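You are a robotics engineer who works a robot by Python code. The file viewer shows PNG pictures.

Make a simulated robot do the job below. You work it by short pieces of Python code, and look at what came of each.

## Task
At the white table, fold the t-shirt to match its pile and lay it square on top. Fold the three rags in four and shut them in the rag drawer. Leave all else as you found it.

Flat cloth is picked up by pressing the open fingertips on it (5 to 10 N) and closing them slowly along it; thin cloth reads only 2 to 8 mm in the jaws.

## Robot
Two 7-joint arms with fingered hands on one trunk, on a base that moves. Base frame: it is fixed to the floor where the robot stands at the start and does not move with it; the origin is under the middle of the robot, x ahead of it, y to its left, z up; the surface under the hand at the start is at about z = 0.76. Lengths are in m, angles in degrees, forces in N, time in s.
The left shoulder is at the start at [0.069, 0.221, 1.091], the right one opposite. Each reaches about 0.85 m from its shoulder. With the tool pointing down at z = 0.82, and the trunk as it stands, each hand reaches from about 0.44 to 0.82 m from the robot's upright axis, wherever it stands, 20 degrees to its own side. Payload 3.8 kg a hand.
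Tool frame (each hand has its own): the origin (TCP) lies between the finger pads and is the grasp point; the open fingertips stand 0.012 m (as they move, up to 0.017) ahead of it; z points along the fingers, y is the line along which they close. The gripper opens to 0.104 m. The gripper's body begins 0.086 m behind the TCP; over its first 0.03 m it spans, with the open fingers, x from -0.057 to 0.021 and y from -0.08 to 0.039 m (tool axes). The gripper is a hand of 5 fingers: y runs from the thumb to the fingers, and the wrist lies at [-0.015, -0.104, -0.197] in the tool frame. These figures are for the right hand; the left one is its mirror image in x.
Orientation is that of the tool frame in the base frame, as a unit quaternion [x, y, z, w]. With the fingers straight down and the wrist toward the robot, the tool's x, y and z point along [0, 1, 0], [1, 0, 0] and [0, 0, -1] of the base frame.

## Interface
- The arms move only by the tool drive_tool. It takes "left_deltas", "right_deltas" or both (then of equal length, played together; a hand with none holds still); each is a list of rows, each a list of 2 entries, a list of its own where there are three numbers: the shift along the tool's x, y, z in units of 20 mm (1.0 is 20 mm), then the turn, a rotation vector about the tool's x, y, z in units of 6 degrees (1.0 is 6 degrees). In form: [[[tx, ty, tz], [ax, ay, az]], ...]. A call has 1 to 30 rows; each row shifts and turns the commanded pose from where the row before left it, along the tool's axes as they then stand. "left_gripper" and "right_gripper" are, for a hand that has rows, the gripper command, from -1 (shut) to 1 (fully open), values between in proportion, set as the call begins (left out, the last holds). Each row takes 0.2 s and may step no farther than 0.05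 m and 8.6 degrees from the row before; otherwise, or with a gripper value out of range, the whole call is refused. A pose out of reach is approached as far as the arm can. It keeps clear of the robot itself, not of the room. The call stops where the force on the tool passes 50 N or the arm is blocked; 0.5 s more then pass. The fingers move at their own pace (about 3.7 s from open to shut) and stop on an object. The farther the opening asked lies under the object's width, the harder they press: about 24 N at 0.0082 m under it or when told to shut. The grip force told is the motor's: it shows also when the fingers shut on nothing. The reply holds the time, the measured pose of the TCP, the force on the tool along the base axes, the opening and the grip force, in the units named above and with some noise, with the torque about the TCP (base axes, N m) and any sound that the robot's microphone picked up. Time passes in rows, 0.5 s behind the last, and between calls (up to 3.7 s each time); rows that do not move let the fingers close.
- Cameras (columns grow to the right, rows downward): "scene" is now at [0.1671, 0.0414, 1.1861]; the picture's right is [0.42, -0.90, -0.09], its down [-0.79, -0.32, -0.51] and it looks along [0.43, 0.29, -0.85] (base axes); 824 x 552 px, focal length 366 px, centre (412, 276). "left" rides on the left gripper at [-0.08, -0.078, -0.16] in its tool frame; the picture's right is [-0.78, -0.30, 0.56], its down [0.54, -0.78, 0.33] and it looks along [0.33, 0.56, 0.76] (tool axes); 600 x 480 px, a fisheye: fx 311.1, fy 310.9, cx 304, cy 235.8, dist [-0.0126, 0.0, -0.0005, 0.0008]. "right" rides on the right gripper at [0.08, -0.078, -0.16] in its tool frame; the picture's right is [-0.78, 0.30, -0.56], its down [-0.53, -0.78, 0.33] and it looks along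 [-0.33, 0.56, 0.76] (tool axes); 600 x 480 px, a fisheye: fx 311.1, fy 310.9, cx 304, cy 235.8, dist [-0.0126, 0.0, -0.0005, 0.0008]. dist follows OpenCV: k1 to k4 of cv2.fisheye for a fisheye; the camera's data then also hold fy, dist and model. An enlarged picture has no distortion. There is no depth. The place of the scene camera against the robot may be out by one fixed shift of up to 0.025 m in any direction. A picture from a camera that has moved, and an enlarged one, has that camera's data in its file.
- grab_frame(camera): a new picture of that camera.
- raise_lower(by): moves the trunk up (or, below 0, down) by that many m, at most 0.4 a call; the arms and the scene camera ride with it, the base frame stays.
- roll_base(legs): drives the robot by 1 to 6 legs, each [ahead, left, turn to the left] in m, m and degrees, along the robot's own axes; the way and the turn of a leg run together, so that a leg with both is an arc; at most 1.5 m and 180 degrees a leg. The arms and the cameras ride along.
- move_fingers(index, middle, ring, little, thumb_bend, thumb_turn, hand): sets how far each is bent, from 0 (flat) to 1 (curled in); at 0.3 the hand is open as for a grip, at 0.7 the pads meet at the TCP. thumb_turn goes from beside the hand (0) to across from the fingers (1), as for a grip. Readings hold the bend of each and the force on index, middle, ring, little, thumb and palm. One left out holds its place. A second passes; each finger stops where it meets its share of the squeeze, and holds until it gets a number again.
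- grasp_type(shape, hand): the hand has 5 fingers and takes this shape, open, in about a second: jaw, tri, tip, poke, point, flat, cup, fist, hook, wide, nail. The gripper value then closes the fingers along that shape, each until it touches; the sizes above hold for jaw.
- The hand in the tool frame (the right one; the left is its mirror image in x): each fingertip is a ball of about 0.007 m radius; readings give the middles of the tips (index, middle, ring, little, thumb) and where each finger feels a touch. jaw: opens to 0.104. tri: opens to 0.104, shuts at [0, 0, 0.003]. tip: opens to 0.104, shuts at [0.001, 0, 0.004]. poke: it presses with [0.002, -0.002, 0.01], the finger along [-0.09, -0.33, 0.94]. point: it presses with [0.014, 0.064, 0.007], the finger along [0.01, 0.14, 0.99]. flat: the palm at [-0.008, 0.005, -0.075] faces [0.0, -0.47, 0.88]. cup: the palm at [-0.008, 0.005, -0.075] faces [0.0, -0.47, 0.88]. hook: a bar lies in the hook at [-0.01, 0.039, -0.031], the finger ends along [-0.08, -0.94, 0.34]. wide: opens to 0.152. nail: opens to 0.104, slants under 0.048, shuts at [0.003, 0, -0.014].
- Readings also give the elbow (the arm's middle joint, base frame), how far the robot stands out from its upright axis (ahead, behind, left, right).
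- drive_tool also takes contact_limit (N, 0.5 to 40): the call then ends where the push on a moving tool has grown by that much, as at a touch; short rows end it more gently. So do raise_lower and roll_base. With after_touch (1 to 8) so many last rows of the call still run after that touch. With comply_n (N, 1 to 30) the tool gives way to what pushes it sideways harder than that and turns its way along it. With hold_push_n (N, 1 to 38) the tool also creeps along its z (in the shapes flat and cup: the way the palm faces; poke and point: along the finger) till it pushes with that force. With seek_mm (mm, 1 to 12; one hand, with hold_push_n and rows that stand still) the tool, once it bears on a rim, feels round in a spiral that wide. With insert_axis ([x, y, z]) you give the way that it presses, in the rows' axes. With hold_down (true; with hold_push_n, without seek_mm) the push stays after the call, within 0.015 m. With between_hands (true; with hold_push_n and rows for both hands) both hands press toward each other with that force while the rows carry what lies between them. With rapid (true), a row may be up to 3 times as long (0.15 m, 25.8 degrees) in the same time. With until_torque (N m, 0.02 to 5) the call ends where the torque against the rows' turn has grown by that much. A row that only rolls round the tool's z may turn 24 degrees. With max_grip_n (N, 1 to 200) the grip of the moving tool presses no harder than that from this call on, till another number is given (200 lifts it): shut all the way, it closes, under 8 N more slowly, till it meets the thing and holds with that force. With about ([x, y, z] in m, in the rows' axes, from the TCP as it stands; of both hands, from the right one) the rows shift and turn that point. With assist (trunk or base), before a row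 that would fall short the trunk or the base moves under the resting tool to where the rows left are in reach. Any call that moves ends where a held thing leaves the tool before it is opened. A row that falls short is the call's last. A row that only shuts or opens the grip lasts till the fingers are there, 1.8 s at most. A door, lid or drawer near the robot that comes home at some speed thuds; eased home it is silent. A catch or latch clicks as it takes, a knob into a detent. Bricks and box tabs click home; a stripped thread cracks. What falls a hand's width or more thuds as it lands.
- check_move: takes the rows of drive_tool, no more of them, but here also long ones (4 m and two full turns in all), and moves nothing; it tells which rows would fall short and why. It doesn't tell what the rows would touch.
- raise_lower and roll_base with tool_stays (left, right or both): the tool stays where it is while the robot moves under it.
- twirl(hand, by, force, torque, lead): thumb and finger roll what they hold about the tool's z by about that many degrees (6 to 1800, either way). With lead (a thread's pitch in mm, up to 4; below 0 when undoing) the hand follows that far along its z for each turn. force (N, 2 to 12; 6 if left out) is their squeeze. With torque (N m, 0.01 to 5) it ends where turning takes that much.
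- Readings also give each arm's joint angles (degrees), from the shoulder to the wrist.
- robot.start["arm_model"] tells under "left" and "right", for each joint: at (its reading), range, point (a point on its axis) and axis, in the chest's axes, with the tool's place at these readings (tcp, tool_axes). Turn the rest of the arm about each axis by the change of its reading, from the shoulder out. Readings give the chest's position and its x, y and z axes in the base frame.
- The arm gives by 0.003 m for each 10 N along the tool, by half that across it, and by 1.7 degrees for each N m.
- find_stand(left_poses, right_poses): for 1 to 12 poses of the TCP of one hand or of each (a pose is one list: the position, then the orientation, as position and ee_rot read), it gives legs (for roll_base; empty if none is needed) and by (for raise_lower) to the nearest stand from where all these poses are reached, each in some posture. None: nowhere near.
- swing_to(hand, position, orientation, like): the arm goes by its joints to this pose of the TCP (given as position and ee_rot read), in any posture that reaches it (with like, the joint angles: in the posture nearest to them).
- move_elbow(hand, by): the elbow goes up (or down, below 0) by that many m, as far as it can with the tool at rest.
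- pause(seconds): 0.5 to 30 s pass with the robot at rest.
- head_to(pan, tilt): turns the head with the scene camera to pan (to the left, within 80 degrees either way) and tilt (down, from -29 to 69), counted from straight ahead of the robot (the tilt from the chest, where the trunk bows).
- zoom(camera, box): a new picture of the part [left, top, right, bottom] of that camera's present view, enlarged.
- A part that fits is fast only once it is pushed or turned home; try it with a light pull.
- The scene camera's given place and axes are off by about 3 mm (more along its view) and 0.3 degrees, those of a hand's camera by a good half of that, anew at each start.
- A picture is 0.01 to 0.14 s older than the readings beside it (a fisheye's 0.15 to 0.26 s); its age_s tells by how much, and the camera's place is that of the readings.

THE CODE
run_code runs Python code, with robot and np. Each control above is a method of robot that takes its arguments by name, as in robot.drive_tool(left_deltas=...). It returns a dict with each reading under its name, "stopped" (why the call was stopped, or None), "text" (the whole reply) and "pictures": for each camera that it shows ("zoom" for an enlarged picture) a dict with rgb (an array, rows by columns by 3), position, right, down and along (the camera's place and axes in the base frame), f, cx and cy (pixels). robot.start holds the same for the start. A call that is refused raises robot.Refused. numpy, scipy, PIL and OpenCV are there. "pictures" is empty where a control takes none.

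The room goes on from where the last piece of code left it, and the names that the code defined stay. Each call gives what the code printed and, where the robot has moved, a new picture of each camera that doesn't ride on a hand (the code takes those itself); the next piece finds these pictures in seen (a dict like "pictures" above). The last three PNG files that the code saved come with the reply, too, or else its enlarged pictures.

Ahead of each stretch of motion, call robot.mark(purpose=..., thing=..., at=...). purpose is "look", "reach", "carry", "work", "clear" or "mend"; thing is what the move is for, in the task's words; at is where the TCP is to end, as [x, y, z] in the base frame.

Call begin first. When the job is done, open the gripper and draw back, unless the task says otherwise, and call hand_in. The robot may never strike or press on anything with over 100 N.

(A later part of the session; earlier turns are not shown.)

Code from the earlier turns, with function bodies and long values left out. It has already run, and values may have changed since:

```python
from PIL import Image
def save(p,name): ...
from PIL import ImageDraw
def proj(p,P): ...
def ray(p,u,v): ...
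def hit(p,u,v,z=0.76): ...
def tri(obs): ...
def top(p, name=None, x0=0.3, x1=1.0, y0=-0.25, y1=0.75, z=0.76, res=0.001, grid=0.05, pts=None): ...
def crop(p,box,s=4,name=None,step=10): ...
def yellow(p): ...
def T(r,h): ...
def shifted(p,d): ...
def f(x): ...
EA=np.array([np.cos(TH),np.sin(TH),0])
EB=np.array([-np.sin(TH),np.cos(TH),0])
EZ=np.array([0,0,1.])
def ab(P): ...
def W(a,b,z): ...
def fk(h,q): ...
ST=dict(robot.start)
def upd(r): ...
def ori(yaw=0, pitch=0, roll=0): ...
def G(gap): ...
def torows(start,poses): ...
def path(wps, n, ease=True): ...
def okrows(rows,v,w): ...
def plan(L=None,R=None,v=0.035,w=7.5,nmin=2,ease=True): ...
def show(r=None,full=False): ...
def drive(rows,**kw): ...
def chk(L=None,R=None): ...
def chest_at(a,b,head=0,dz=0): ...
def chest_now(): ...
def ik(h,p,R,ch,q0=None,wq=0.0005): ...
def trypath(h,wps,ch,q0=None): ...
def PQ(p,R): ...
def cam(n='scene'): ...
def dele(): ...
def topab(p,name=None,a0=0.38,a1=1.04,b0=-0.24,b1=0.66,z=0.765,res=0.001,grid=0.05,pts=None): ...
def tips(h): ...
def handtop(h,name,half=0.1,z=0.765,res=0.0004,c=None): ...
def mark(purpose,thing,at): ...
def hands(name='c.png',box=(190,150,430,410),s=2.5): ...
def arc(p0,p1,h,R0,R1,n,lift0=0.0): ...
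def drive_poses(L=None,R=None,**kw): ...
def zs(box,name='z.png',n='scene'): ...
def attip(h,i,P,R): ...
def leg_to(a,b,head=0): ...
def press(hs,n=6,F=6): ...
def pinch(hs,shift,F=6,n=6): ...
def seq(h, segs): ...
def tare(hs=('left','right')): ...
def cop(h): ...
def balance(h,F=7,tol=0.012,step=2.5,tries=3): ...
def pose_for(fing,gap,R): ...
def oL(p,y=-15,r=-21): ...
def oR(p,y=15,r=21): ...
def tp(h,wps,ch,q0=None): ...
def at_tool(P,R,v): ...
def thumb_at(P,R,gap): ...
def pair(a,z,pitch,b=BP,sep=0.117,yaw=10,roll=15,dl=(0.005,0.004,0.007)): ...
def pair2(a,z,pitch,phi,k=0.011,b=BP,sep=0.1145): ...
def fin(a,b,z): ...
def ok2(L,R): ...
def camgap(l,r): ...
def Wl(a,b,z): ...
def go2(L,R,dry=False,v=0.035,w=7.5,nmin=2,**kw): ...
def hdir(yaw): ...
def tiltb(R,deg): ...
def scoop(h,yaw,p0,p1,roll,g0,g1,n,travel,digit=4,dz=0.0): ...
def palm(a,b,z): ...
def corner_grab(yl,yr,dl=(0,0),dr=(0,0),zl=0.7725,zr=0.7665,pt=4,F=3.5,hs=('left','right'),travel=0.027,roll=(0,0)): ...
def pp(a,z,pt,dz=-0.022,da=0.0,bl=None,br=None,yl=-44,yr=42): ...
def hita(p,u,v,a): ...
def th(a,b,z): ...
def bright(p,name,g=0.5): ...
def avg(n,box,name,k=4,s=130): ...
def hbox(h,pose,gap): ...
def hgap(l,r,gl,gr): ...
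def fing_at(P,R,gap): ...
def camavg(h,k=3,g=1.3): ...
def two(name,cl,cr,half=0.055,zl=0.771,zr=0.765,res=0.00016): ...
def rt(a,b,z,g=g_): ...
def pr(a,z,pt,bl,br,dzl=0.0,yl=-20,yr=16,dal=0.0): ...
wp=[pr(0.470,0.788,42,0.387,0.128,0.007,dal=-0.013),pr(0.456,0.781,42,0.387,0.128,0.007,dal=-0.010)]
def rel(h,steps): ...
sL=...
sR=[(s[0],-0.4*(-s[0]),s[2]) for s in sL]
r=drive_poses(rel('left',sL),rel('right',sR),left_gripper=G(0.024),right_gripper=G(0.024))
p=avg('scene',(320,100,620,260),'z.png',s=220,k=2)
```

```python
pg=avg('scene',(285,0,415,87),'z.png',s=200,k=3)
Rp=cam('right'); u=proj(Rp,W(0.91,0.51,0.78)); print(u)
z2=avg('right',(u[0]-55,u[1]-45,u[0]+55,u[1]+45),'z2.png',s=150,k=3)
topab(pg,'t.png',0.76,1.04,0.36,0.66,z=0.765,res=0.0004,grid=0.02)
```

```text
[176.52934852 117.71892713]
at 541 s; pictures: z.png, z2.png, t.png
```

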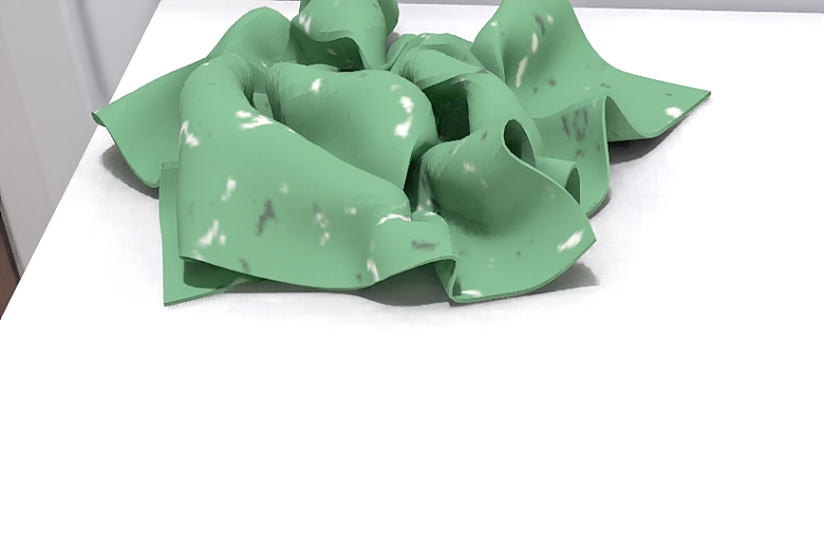

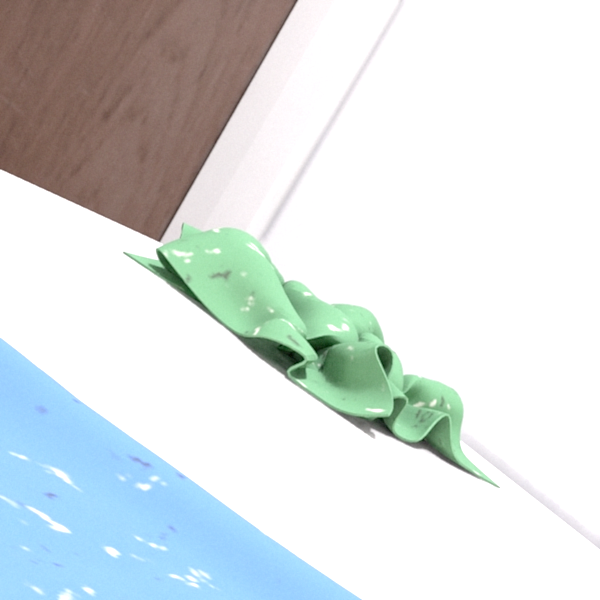

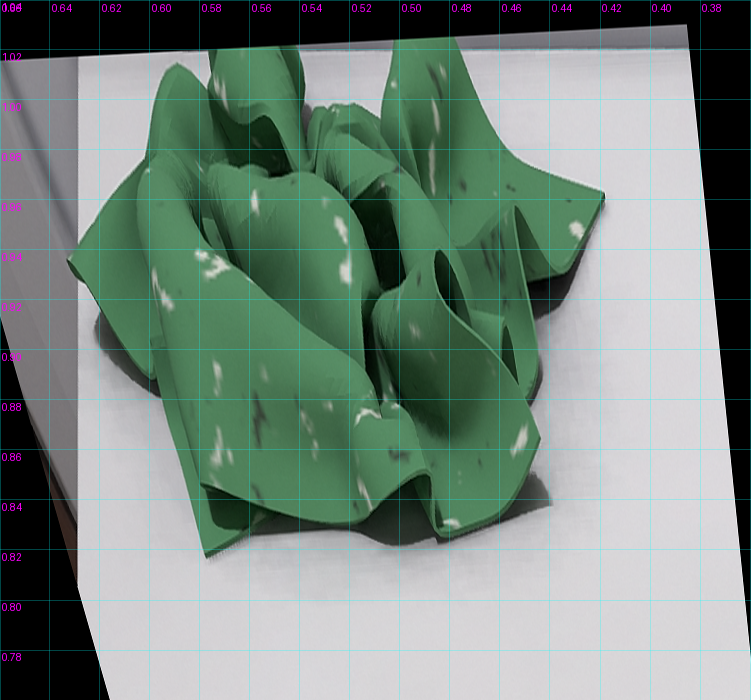

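```python
mark('reach','green rag',W(0.70,0.39,0.87))
r=go2([(W(0.44,0.385,0.865),ori(-26,38)),(W(0.49,0.375,0.877),ori(-35,30))],[(W(0.44,0.125,0.86),ori(24,38)),(W(0.49,0.153,0.87),ori(35,30))],left_gripper=G(0.05),right_gripper=G(0.05))
leg=leg_to(0.115,0.50,0); print(leg)
r=robot.roll_base(legs=[leg]); upd(r); show(r)
p=cam('scene'); u=proj(p,W(0.89,0.51,0.78)); print(u)
pg=avg('scene',(u[0]-85,max(0,u[1]-57),u[0]+85,max(0,u[1]-57)+114),'z.png',s=200,k=2)
hands('c.png',box=(100,60,600,440),s=1.3)
```

```text
n 5 camgap 0.240 tcpgap 0.222 ok
left ab [0.4904 0.3761 0.8763] rot [-29.   -8.8  33.8] F [0.7, 0.2, -0.3] gap 0.0492 gf 0.1 ff [0.0, 0.1, 0.0, 0.0, 0.1, 0.1] q [50.9, 56.5, -47.3, 115.1, 44.9, -33.0, 22.1]
right ab [0.4902 0.1531 0.871 ] rot [-29.2   9.4 -34.4] F [-0.2, 1.6, -1.0] gap 0.049 gf 0.0 ff [0.0, 0.1, 0.0, 0.0, 0.0, 0.0] q [64.9, 60.9, -65.0, 114.7, 39.6, -26.6, 34.5]
t 542.9 base [-0.1185, 0.2536, 5.1] chest [-0.0898, 0.2543, 1.0983]
[0.21115317567998776, 0.23685292343722086, -0.09999999999999964]
left ab [0.703  0.6075 0.8762] rot [-29.   -9.2  33.9] F [0.4, 0.0, -0.4] gap 0.0492 gf 0.1 ff [0.0, 0.1, 0.1, 0.0, 0.0, 0.0] q [50.7, 56.6, -47.2, 115.1, 44.9, -32.9, 22.3]
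right ab [0.7019 0.3848 0.8703] rot [-29.2   9.2 -34.1] F [-0.2, 2.0, -0.6] gap 0.049 gf 0.1 ff [0.0, 0.0, 0.0, 0.0, 0.0, 0.1] q [64.6, 60.9, -64.8, 114.7, 39.2, -26.8, 34.8]
t 545.6 base [0.0693, 0.4962, 5.2] chest [0.1013, 0.5052, 1.0983]
[454.87149478  88.74904284]
at 546 s; pictures: scene, z.png, c.png
```

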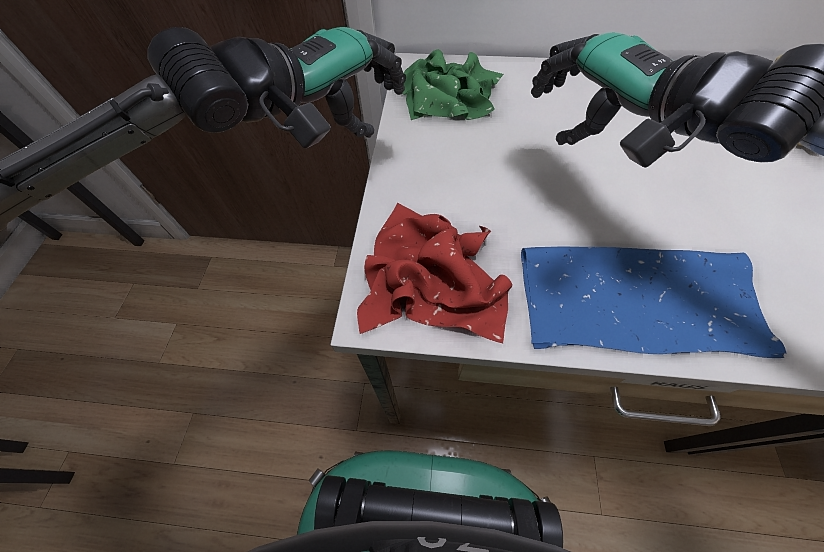

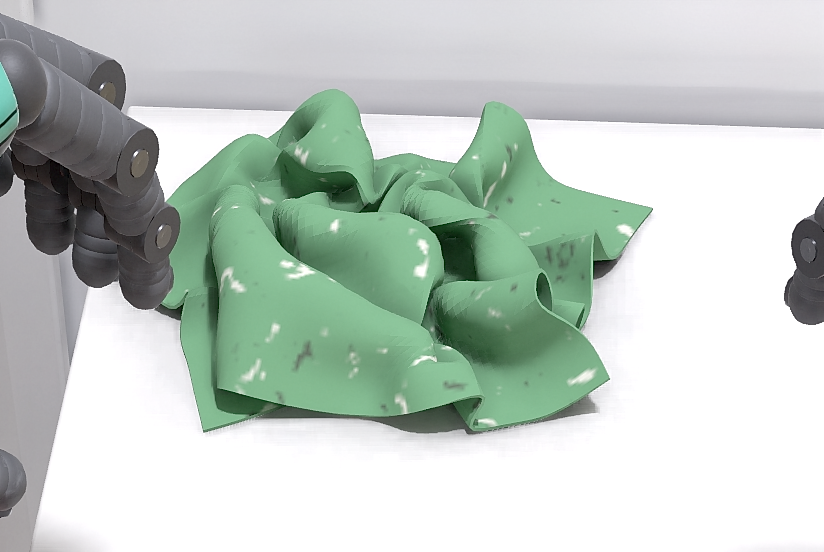

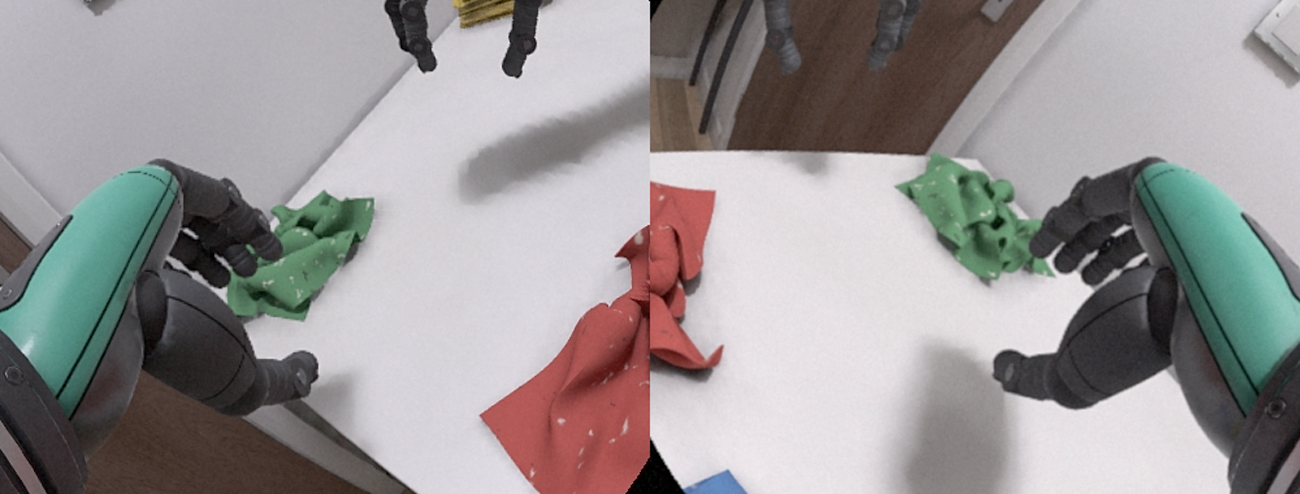

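```python
zl=avg('left',(260,190,400,320),'z1.png',s=170,k=3)
zr=avg('right',(175,165,315,295),'z2.png',s=170,k=3)
```

```text
at 546 s; pictures: z1.png, z2.png
```

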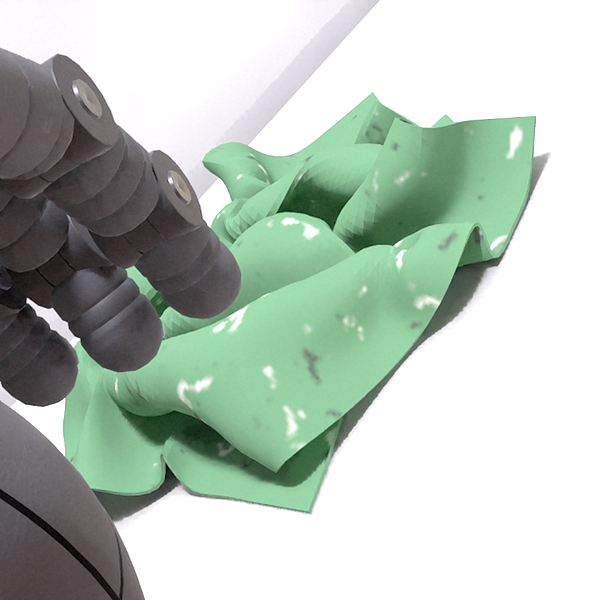

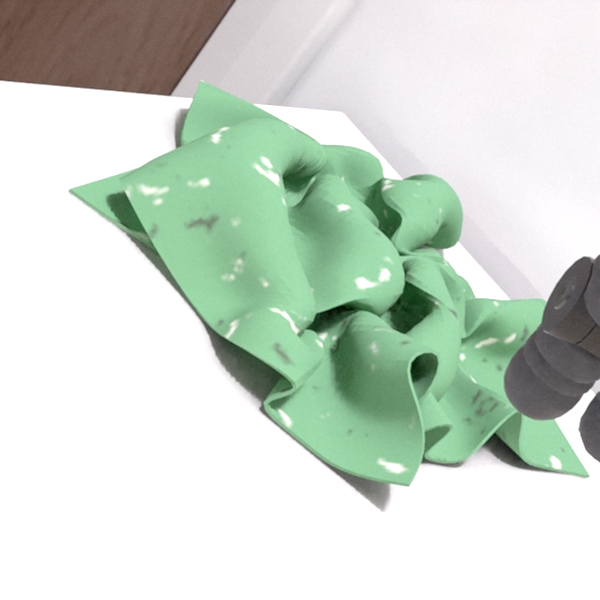

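```python
pts={'NL':[(pg,203,431),(zl,310,512),(zr,70,191)],
'Z':[(pg,218,388),(zl,277,471),(zr,124,190)],
'NR':[(pg,609,378),(zl,535,116),(zr,409,485)],
'spotNR':[(pg,582,377),(zl,515,142),(zr,391,466)],
'lowE':[(pg,476,431),(zl,499,257),(zr,264,406)],
'arch':[(pg,481,397),(zl,477,224),(zr,292,384)],
'edgespot':[(pg,401,408),(zl,428,302),(zr,232,328)],
'loop':[(pg,541,273),(zl,396,118),(zr,425,353)],
'dark':[(pg,302,357),(zl,312,365),(zr,203,222)],
'white':[(pg,296,269),(zl,230,322),(zr,266,170)],
'FR':[(pg,653,208),(zl,373,93),(zr,589,475)],
'FL':[(zl,93,489),(zr,201,81)]}
GP={}
for k,o in pts.items():
    X,res=tri(o); GP[k]=ab(X); print(k,np.round(ab(X),4),res)
for nm,(c,u,v) in {'s':(pg,203,431),'l':(zl,310,512),'r':(zr,70,191)}.items(): print(nm,np.round(ab(hit(c,u,v,{'s':0.764,'l':0.771,'r':0.765}[nm])),4))
```

```text
NL [0.831  0.5843 0.7574] [0.002  0.0058 0.0051]
Z [0.8486 0.5804 0.7622] [0.0018 0.0063 0.0058]
NR [0.8516 0.4418 0.7713] [0.0023 0.0052 0.0049]
spotNR [0.8551 0.4509 0.7685] [0.0024 0.0053 0.0051]
lowE [0.8361 0.4879 0.759 ] [0.0033 0.0055 0.0048]
arch [0.8378 0.4865 0.7713] [0.0023 0.0054 0.0051]
edgespot [0.8383 0.5141 0.7663] [0.0025 0.0059 0.0045]
loop [0.8688 0.4707 0.7978] [0.0034 0.0067 0.0068]
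dark [0.8493 0.5505 0.7763] [0.0023 0.0059 0.005 ]
white [0.8697 0.555  0.7955] [0.0025 0.006  0.0055]
FR [0.9803 0.4215 0.7564] [0.0032 0.0059 0.0056]
FL [0.9048 0.6204 0.7777] [0.0034 0.0034]
s [0.8215 0.5812 0.764 ]
l [0.8217 0.5875 0.771 ]
r [0.8122 0.5732 0.765 ]
at 546 s; pictures: none, as the robot has not moved
```

```python
X0=hit(pg,203,431,0.764)
def tie(c,u,v,zp):
    d=X0-hit(c,u,v,zp); c2=dict(c); c2['position']=np.asarray(c['position'])+d; return c2,d
zl2,dl=tie(zl,310,512,0.771); zr2,dr=tie(zr,70,191,0.763)
print(ab(dl),ab(dr))
m={id(zl):zl2,id(zr):zr2,id(pg):pg}
for k,o in pts.items():
    X,res=tri([(m[id(c)],u,v) for c,u,v in o]); GP[k]=ab(X); print(k,np.round(ab(X),4),res)
```

```text
[-0.0002492  -0.00631959 -0.007     ] [0.00661145 0.00601478 0.001     ]
NL [0.8215 0.5812 0.764 ] [0. 0. 0.]
Z [0.8384 0.5773 0.7687] [0.0004 0.0004 0.0008]
NR [0.84   0.4437 0.7783] [0.0028 0.0015 0.0016]
spotNR [0.8434 0.4524 0.7757] [0.0027 0.0015 0.0015]
lowE [0.8253 0.488  0.7664] [0.0029 0.0017 0.0015]
arch [0.8271 0.4867 0.7781] [0.002  0.0012 0.001 ]
edgespot [0.8277 0.5133 0.7731] [0.0015 0.0008 0.0008]
loop [0.8571 0.4713 0.8035] [0.0035 0.0016 0.0027]
dark [0.8389 0.5484 0.7824] [0.0006 0.0004 0.0003]
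white [0.8589 0.5528 0.8007] [0.0014 0.0005 0.001 ]
FR [0.9634 0.4241 0.7643] [0.0039 0.0016 0.0025]
FL [0.8914 0.6143 0.7835] [0.0017 0.0017]
at 546 s; pictures: none, as the robot has not moved
```

```python
mark('reach','green rag',W(0.8365,0.448,0.781))
Rg=ori(10,3,15)
r=go2(None,[(W(0.78,0.395,0.845),ori(22,15,8)),(W(0.834,0.415,0.797),Rg)],right_gripper=G(0.028))
zr=avg('right',(225,215,365,355),'z2.png',s=170,k=3)
p=cam('scene'); u=proj(p,W(0.85,0.45,0.78)); pg=avg('scene',(u[0]-60,u[1]-45,u[0]+60,u[1]+35),'z.png',s=200,k=2)
Lp=cam('left'); u=proj(Lp,W(0.845,0.45,0.785)); zl=avg('left',(u[0]-45,u[1]-45,u[0]+45,u[1]+45),'z1.png',s=170,k=3)
```

```text
n 7 camgap 0.248 tcpgap 0.222 ok
left ab [0.7025 0.607  0.8767] rot [-29.1  -9.1  33.9] F [0.9, 0.0, -0.2] gap 0.0492 gf 0.0 ff [0.0, 0.0, 0.0, 0.1, 0.1, 0.0] q [50.7, 56.6, -47.2, 115.1, 44.9, -33.0, 22.3]
right ab [0.8331 0.4155 0.797 ] rot [ -1.3  15.3 -10.5] F [0.3, 0.7, 0.2] gap 0.0295 gf 0.1 ff [0.1, 0.1, 0.0, 0.0, 0.1, 0.0] q [78.7, 24.3, -67.8, 61.1, 61.9, -48.0, 28.6]
t 547.5 base [0.0693, 0.4962, 5.2] chest [0.1009, 0.5048, 1.0984]
at 547 s; pictures: scene, z2.png, z.png, z1.png
```

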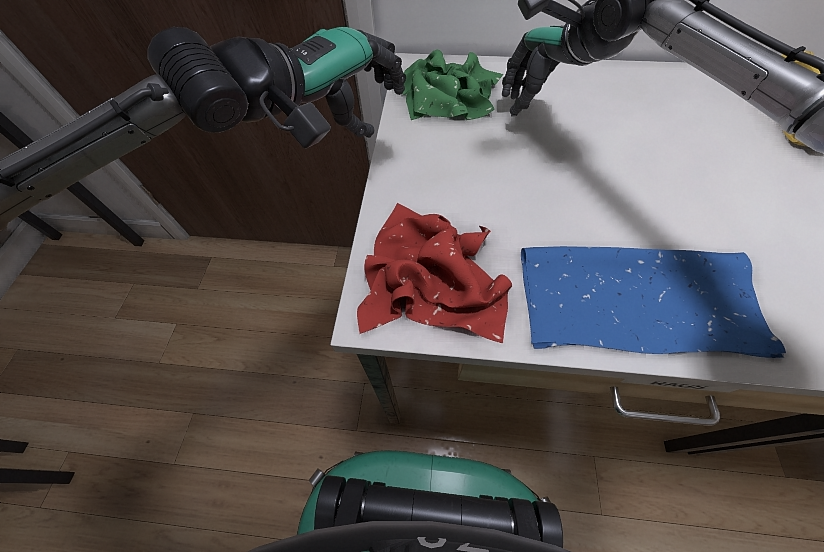

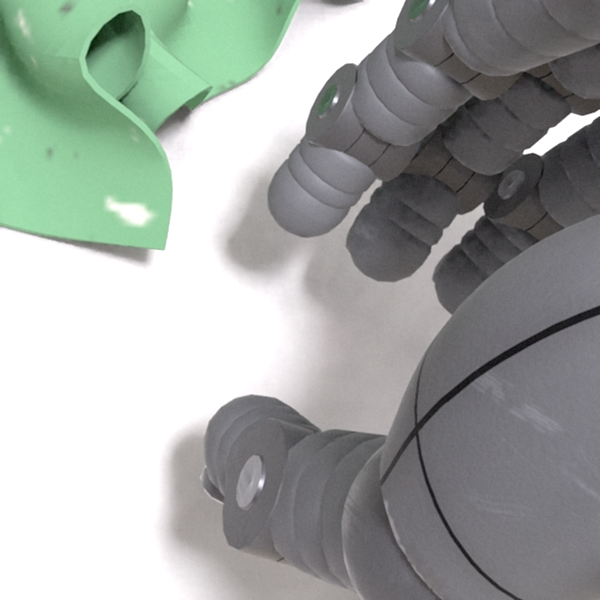

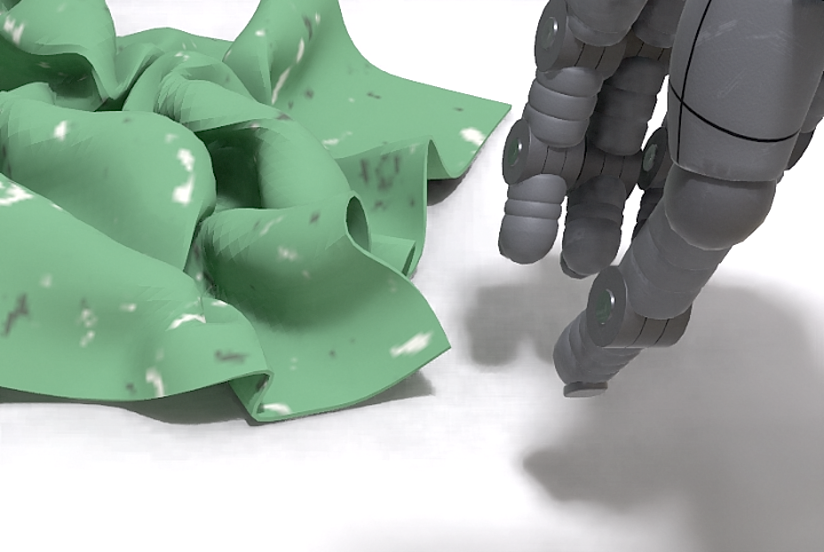

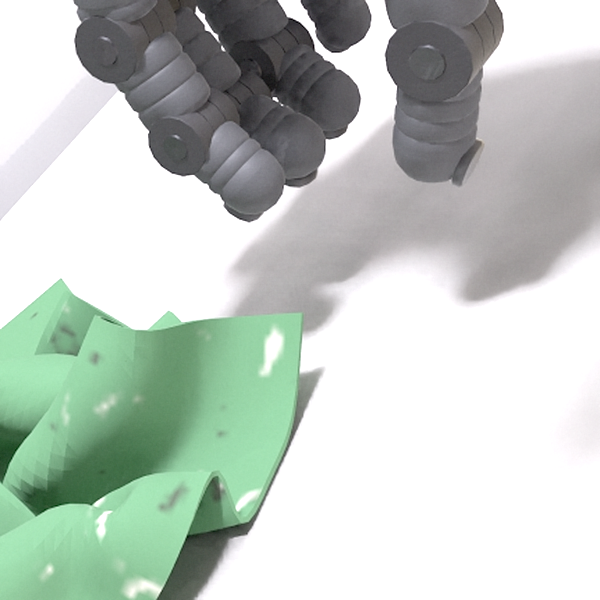

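```python
def tieto(c,u,v,P):
    w=ray(c,u,v); w=w/np.linalg.norm(w); o=np.asarray(c['position']); d=(P-o)-w*np.dot(P-o,w)
    c2=dict(c); c2['position']=o+d; return c2,np.round(ab(d),4)
I0=tips('right')[0]; print('index',ab(I0),'thumb',ab(tips('right')[4]))
a1,d1=tieto(zr,307,198,I0); a2,d2=tieto(pg,527,237,I0); a3,d3=tieto(zl,252,183,I0); print(d1,d2,d3)
for k,o in {'corner':[(164,249),(450,348),(302,313)],'spot':[(130,211),(411,344),(271,350)],'dot':[(50,152),(332,353),(222,434)],'loop':[(83,52),(349,228),(120,328)]}.items():
    X,res=tri([(c,)+uv for c,uv in zip((a1,a2,a3),o)]); print(k,np.round(ab(X),4),res)
```

```text
index [0.85223509 0.42526016 0.79560131] thumb [0.81162744 0.41259628 0.79272471]
[ 0.0002 -0.0014  0.0002] [-0.0022 -0.0004 -0.0032] [-0.0068 -0.0047 -0.0074]
corner [0.8419 0.4401 0.7721] [0.0004 0.0005 0.0002]
spot [0.8456 0.4492 0.77  ] [0.0002 0.0004 0.0004]
dot [0.85   0.4679 0.7633] [0.0002 0.0005 0.0004]
loop [0.8519 0.469  0.7964] [0.0006 0.0011 0.0013]
at 547 s; pictures: none, as the robot has not moved
```

```python
for k,o in {'small':[(211,90),(415,242),(170,312)],'bend':[(165,155),(408,279),(215,318)],'e2':[(125,105),(372,255),(160,328)]}.items():
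    X,res=tri([(c,)+uv for c,uv in zip((a1,a2,a3),o)]); print(k,np.round(ab(X),4),res)
# preview the open and shut tips at the planned pinch
Pp=W(0.850,0.455,0.779); Rg=ori(12,0,12)
for nm,c in (('z2.png',a1),('z.png',a2)):
    I=Image.open(nm); D=ImageDraw.Draw(I)
    for q,col in (([0.006,0.018,0.004],(255,0,0)),([-0.011,0.018,0.004],(255,120,0)),([0,-0.018,0.003],(0,0,255)),([0.002,0,0.004],(255,0,255))):
        X=Pp+Rg.apply(q); u=proj(c,X); rr=0.007*c['f']/np.linalg.norm(X-c['position']); D.ellipse([u[0]-rr,u[1]-rr,u[0]+rr,u[1]+rr],outline=col,width=2)
    I.save('p'+nm)
```

```text
small [0.8697 0.4499 0.781 ] [0.0004 0.0006 0.0004]
bend [0.8534 0.4506 0.7811] [0.0014 0.0015 0.0006]
e2 [0.8538 0.4608 0.7879] [0.0018 0.0005 0.0014]
at 547 s; pictures: pz2.png, pz.png
```

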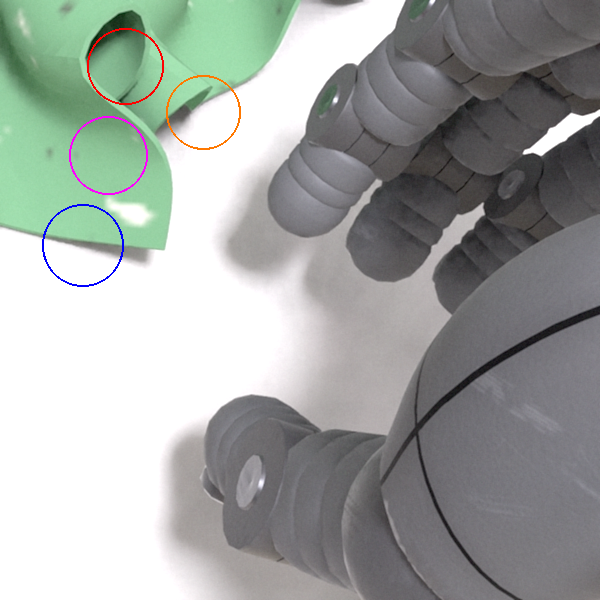

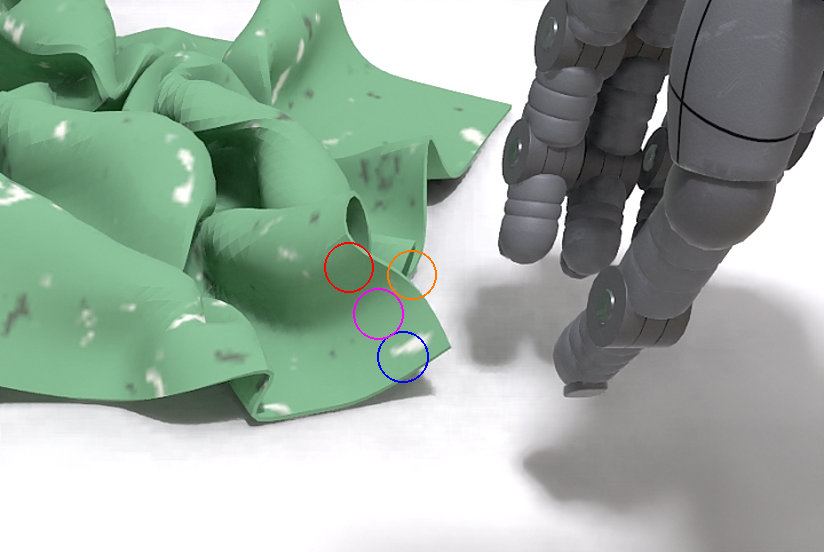

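```python
mark('reach','green rag',W(0.844,0.452,0.776))
Rg=ori(-8,0,10)
r=go2(None,[(W(0.8425,0.428,0.780),Rg),(W(0.8435,0.452,0.776),Rg)],v=0.012,right_gripper=G(0.022),contact_limit=6)
zr=avg('right',(225,215,365,355),'z2.png',s=170,k=2)
p=cam('scene'); u=proj(p,W(0.85,0.45,0.78)); pg=avg('scene',(u[0]-60,u[1]-45,u[0]+60,u[1]+35),'z.png',s=200,k=2)
Lp=cam('left'); u=proj(Lp,W(0.845,0.45,0.785)); zl=avg('left',(u[0]-45,u[1]-45,u[0]+45,u[1]+45),'z1.png',s=170,k=2)
```

```text
n 9 camgap 0.264 tcpgap 0.232 ok
left ab [0.7025 0.6071 0.8767] rot [-29.1  -9.1  33.9] F [1.0, -0.2, -0.3] gap 0.0492 gf 0.0 ff [0.1, 0.0, 0.0, 0.1, 0.0, 0.0] q [50.6, 56.5, -47.3, 115.0, 44.8, -32.8, 22.2]
right ab [0.8446 0.4508 0.7766] rot [-1.1 10.   7.9] F [0.2, 0.4, -0.1] gap 0.0236 gf 0.1 ff [0.0, 0.0, 0.0, 0.0, 0.0, 0.0] q [81.4, 12.4, -73.7, 52.7, 42.9, -55.6, 57.6]
t 550.2 base [0.0693, 0.4962, 5.2] chest [0.1003, 0.5048, 1.0993]
at 550 s; pictures: scene, z2.png, z.png, z1.png
```

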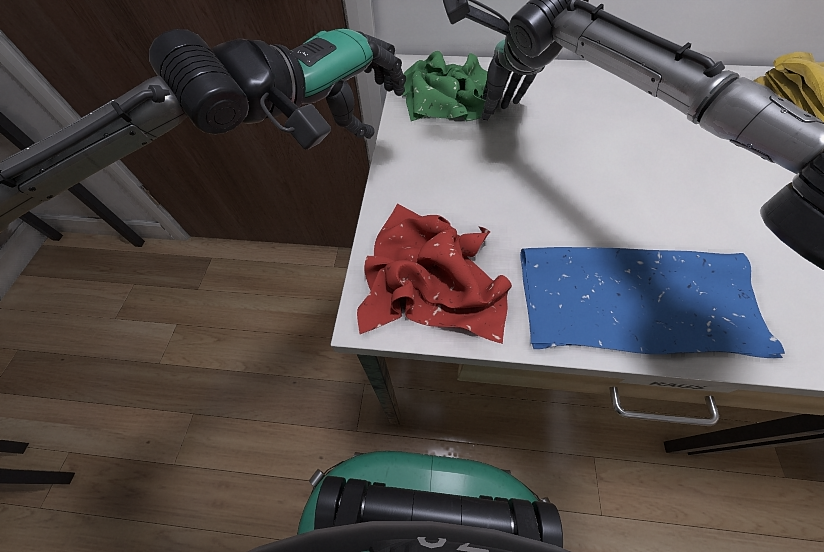

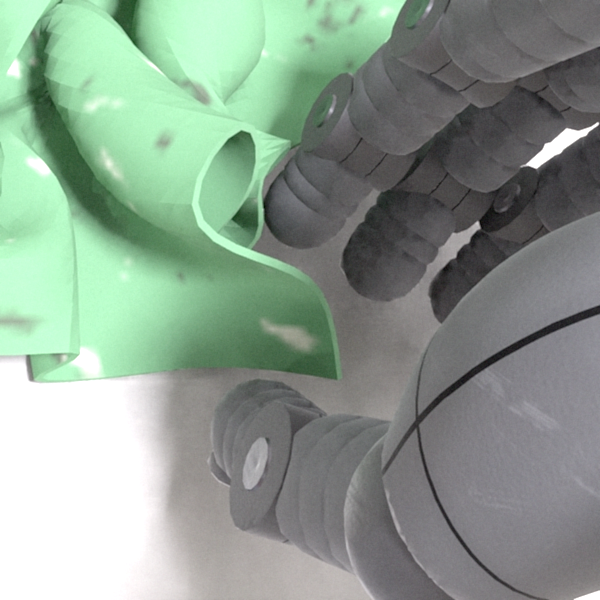

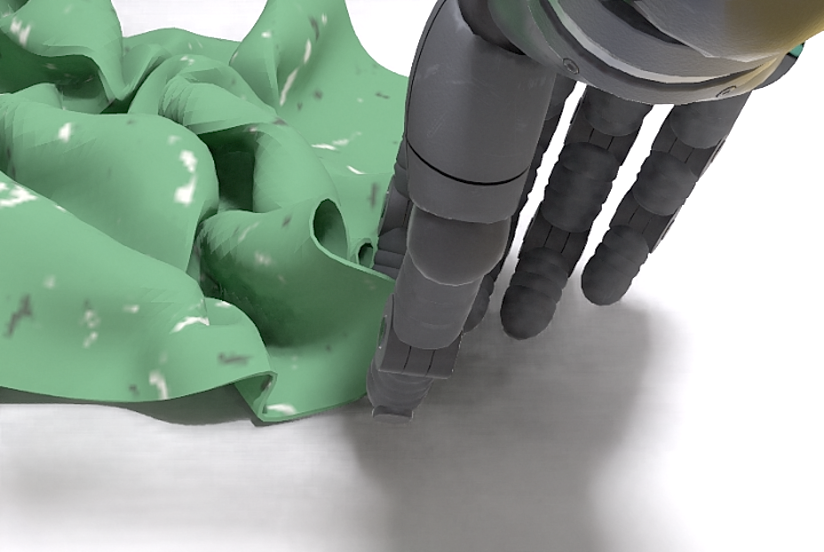

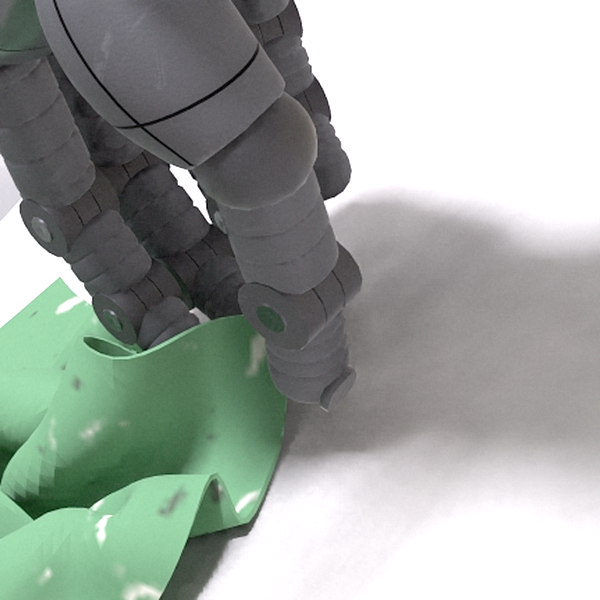

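```python
P0,R0=T(ST,'right')
ps=[(P0+EA*d,R0) for d in (0.0,0.001,0.002,0.003,0.003,0.003,0.003)]
r=drive_poses(None,ps,right_gripper=-1,max_grip_n=12); show(r)
mark('carry','green rag',W(0.84,0.44,0.83))
r=go2(None,[(W(0.845,0.447,0.795),ori(-6,2,8)),(W(0.838,0.435,0.835),ori(4,8,4))],v=0.015)
zr=avg('right',(200,215,380,395),'z2.png',s=170,k=2)
p=cam('scene'); pg=avg('scene',(390,20,570,140),'z.png',s=200,k=2)
```

```text
left ab [0.7025 0.6071 0.8767] rot [-29.1  -9.1  33.9] F [1.0, -0.1, -0.3] gap 0.0492 gf 0.1 ff [0.0, 0.0, 0.0, 0.0, 0.0, 0.1] q [50.6, 56.5, -47.3, 115.0, 44.8, -32.8, 22.2]
right ab [0.8476 0.4516 0.7767] rot [-1.1 10.   7.8] F [0.0, 0.7, 0.0] gap 0.0 gf 11.9 ff [0.1, 0.1, 0.0, 0.0, 0.0, 0.0] q [81.6, 11.7, -73.6, 51.3, 43.2, -55.2, 56.8]
t 553.4 base [0.0693, 0.4962, 5.2] chest [0.1003, 0.5048, 1.0993]
n 6 camgap 0.236 tcpgap 0.223 ok
left ab [0.7025 0.6071 0.8766] rot [-29.1  -9.1  33.9] F [0.9, 0.0, -0.2] gap 0.0492 gf 0.1 ff [0.1, 0.0, 0.1, 0.0, 0.0, 0.0] q [50.7, 56.6, -47.2, 115.1, 44.9, -32.9, 22.3]
right ab [0.838  0.4346 0.8349] rot [-7.7  4.2 -4. ] F [-0.2, 1.0, -0.6] gap 0.0 gf 11.9 ff [0.0, 0.0, 0.0, 0.0, 0.1, 0.0] q [85.3, 22.1, -75.9, 68.5, 43.0, -56.1, 50.5]
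t 555.0 base [0.0693, 0.4962, 5.2] chest [0.1012, 0.5047, 1.0982]
at 555 s; pictures: scene, z2.png, z.png
```

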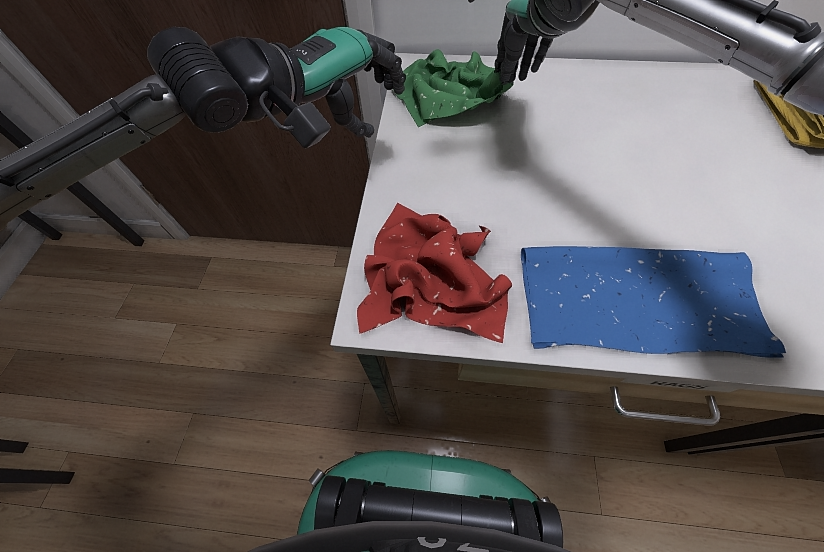

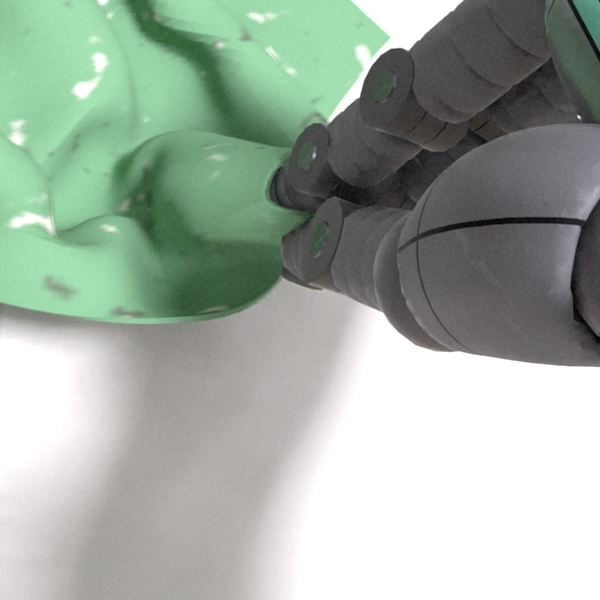

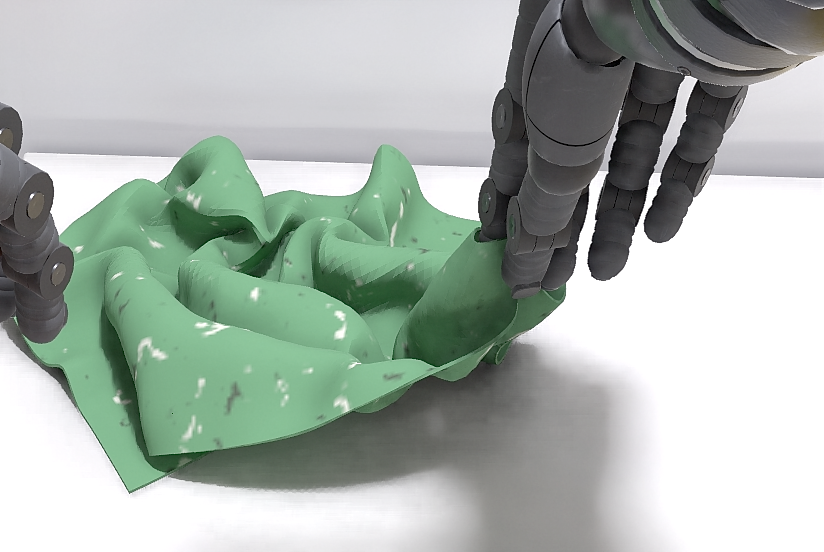

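```python
mark('carry','green rag',W(0.72,0.38,1.12))
r=go2(None,[(W(0.80,0.42,0.96),ori(12,18,4)),(W(0.72,0.38,1.12),ori(16,32,8))],v=0.03)
r=robot.pause(seconds=1.0); upd(r)
p=cam('scene'); pg=avg('scene',(380,0,680,200),'z.png',s=200,k=2)
hands('c.png',box=(60,0,600,480),s=1.2)
```

```text
n 13 camgap 0.229 tcpgap 0.215 ok
left ab [0.7026 0.6072 0.8765] rot [-29.1  -9.1  33.9] F [0.7, 0.2, -0.2] gap 0.0492 gf 0.0 ff [0.1, 0.0, 0.1, 0.0, 0.1, 0.0] q [50.6, 56.5, -47.2, 115.0, 44.8, -32.9, 22.2]
right ab [0.7189 0.3801 1.1196] rot [-30.8  12.2 -17.8] F [0.1, 1.7, -0.8] gap 0.0 gf 11.9 ff [0.0, 0.0, 0.1, 0.0, 0.0, 0.0] q [95.0, 54.9, -58.1, 113.9, 56.3, -58.1, 46.4]
t 558.4 base [0.0693, 0.4962, 5.2] chest [0.101, 0.5049, 1.0989]
at 560 s; pictures: scene, z.png, c.png
```

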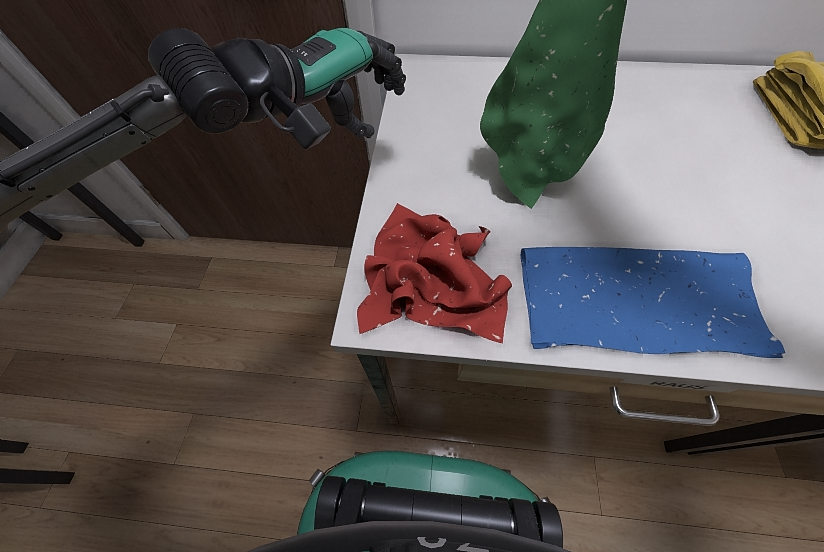

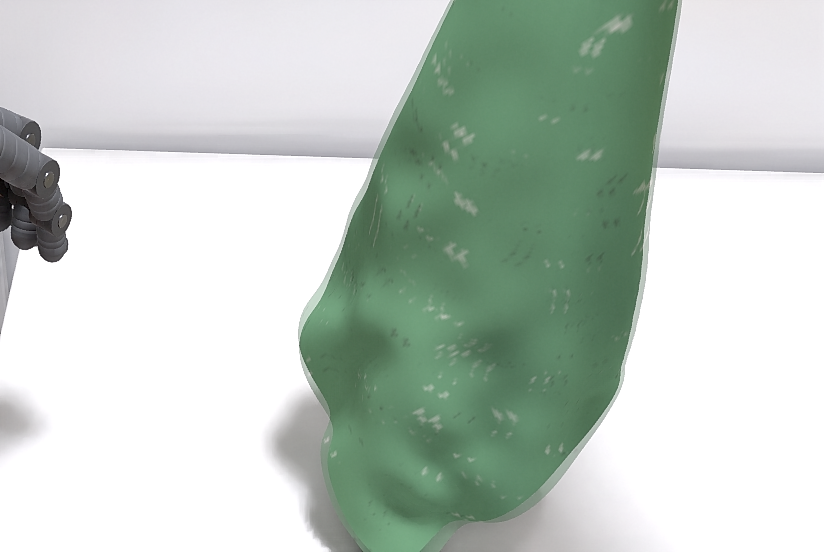

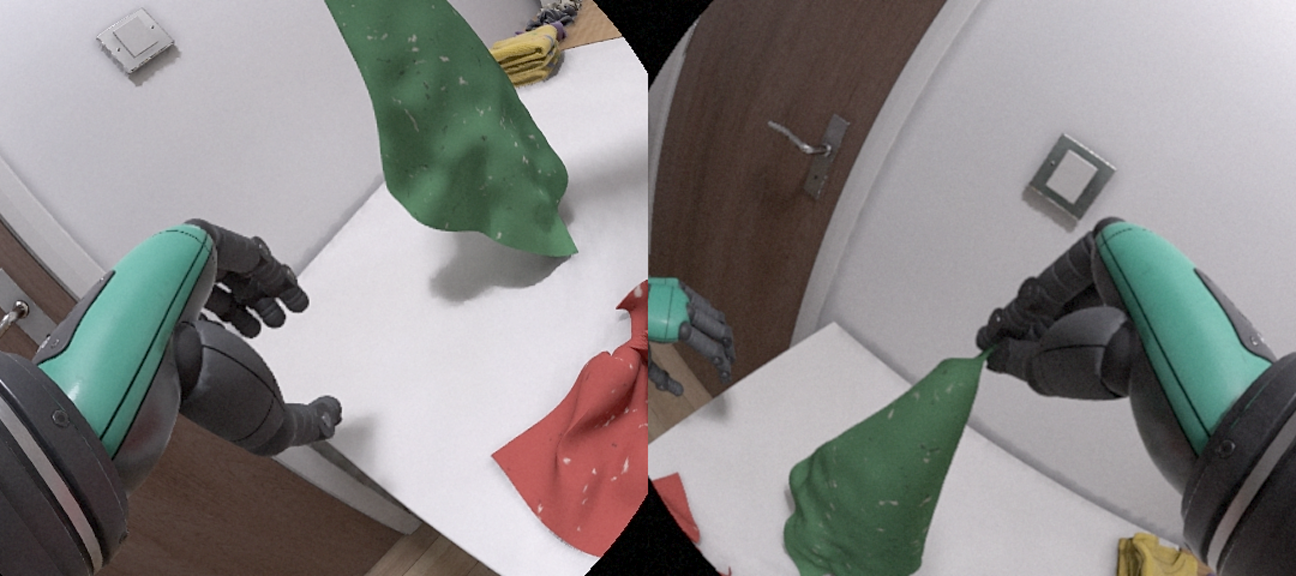

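```python
mark('carry','green rag',W(0.52,-0.09,1.15))
r=go2(None,[(W(0.725,0.425,1.155),ori(75,32,8))],v=0.03,w=6)
if r is not None:
    leg=leg_to(-0.096,-0.025,0); print(leg)
    r=robot.roll_base(legs=[leg]); upd(r); show(r)
    r=robot.pause(seconds=1.5); upd(r)
p=cam('scene'); pg=avg('scene',(340,0,640,200),'z.png',s=200,k=1)
hands('c.png',box=(60,0,600,480),s=1.2)
```

```text
n 13 camgap 0.345 tcpgap 0.332 ok
left ab [0.7025 0.6071 0.8766] rot [-29.1  -9.1  33.9] F [0.7, 0.1, -0.2] gap 0.0492 gf 0.1 ff [0.0, 0.0, 0.0, 0.1, 0.1, 0.1] q [50.6, 56.5, -47.2, 115.0, 44.8, -32.9, 22.2]
right ab [0.7252 0.4251 1.1555] rot [-22.4  27.6 -74.9] F [1.0, 1.0, -0.1] gap 0.0 gf 12.1 ff [0.0, 0.0, 0.1, 0.1, 0.0, 0.0] q [97.7, 29.8, -46.2, 62.1, 118.9, -78.1, -39.5]
t 563.4 base [0.0693, 0.4962, 5.2] chest [0.1009, 0.5049, 1.099]
[-0.20917858912997164, -0.5129078726847669, -0.20000000000000018]
left ab [0.4918 0.0992 0.8764] rot [-29.   -9.3  34.5] F [0.4, 0.4, -0.5] gap 0.0492 gf 0.1 ff [0.0, 0.1, 0.0, 0.1, 0.0, 0.0] q [50.6, 56.5, -47.2, 115.0, 44.8, -32.9, 22.2]
right ab [ 0.5125 -0.0832  1.1553] rot [-22.5  27.4 -74.2] F [0.6, 0.9, -0.1] gap 0.0 gf 12.0 ff [0.0, 0.1, 0.0, 0.1, 0.0, 0.1] q [97.6, 29.9, -46.2, 62.4, 118.9, -78.0, -39.4]
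t 567.3 base [-0.0952, -0.0181, 4.4] chest [-0.0666, -0.0133, 1.099]
at 570 s; pictures: scene, z.png, c.png
```

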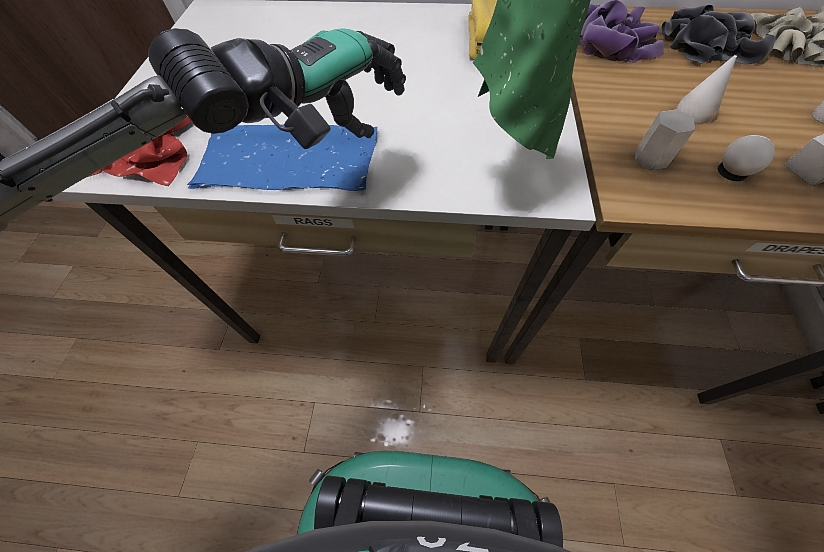

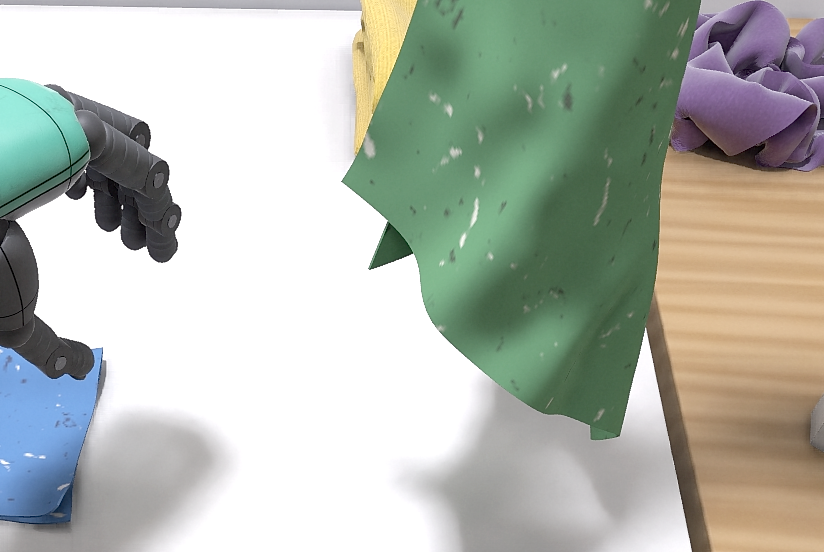

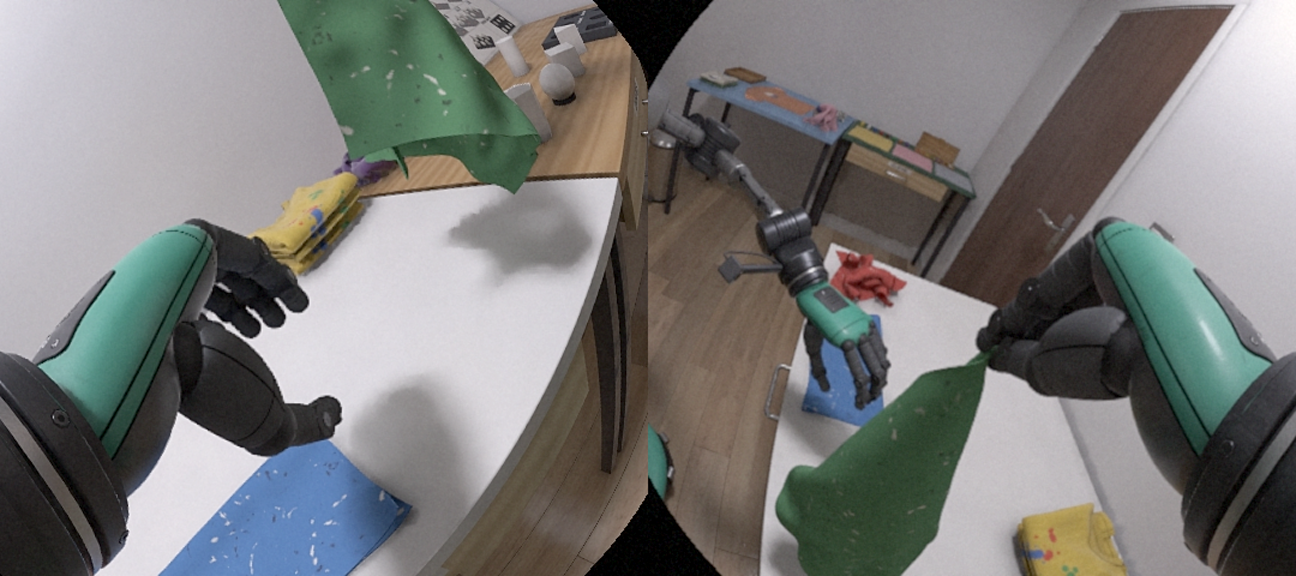

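```python
pg=avg('scene',(440,30,560,110),'z.png',s=200,k=1)
zl=avg('left',(320,60,440,180),'z1.png',s=170,k=1)
pg2=avg('scene',(440,30,560,110),'z2.png',s=200,k=1)
```

```text
at 572 s; pictures: z.png, z1.png, z2.png
```

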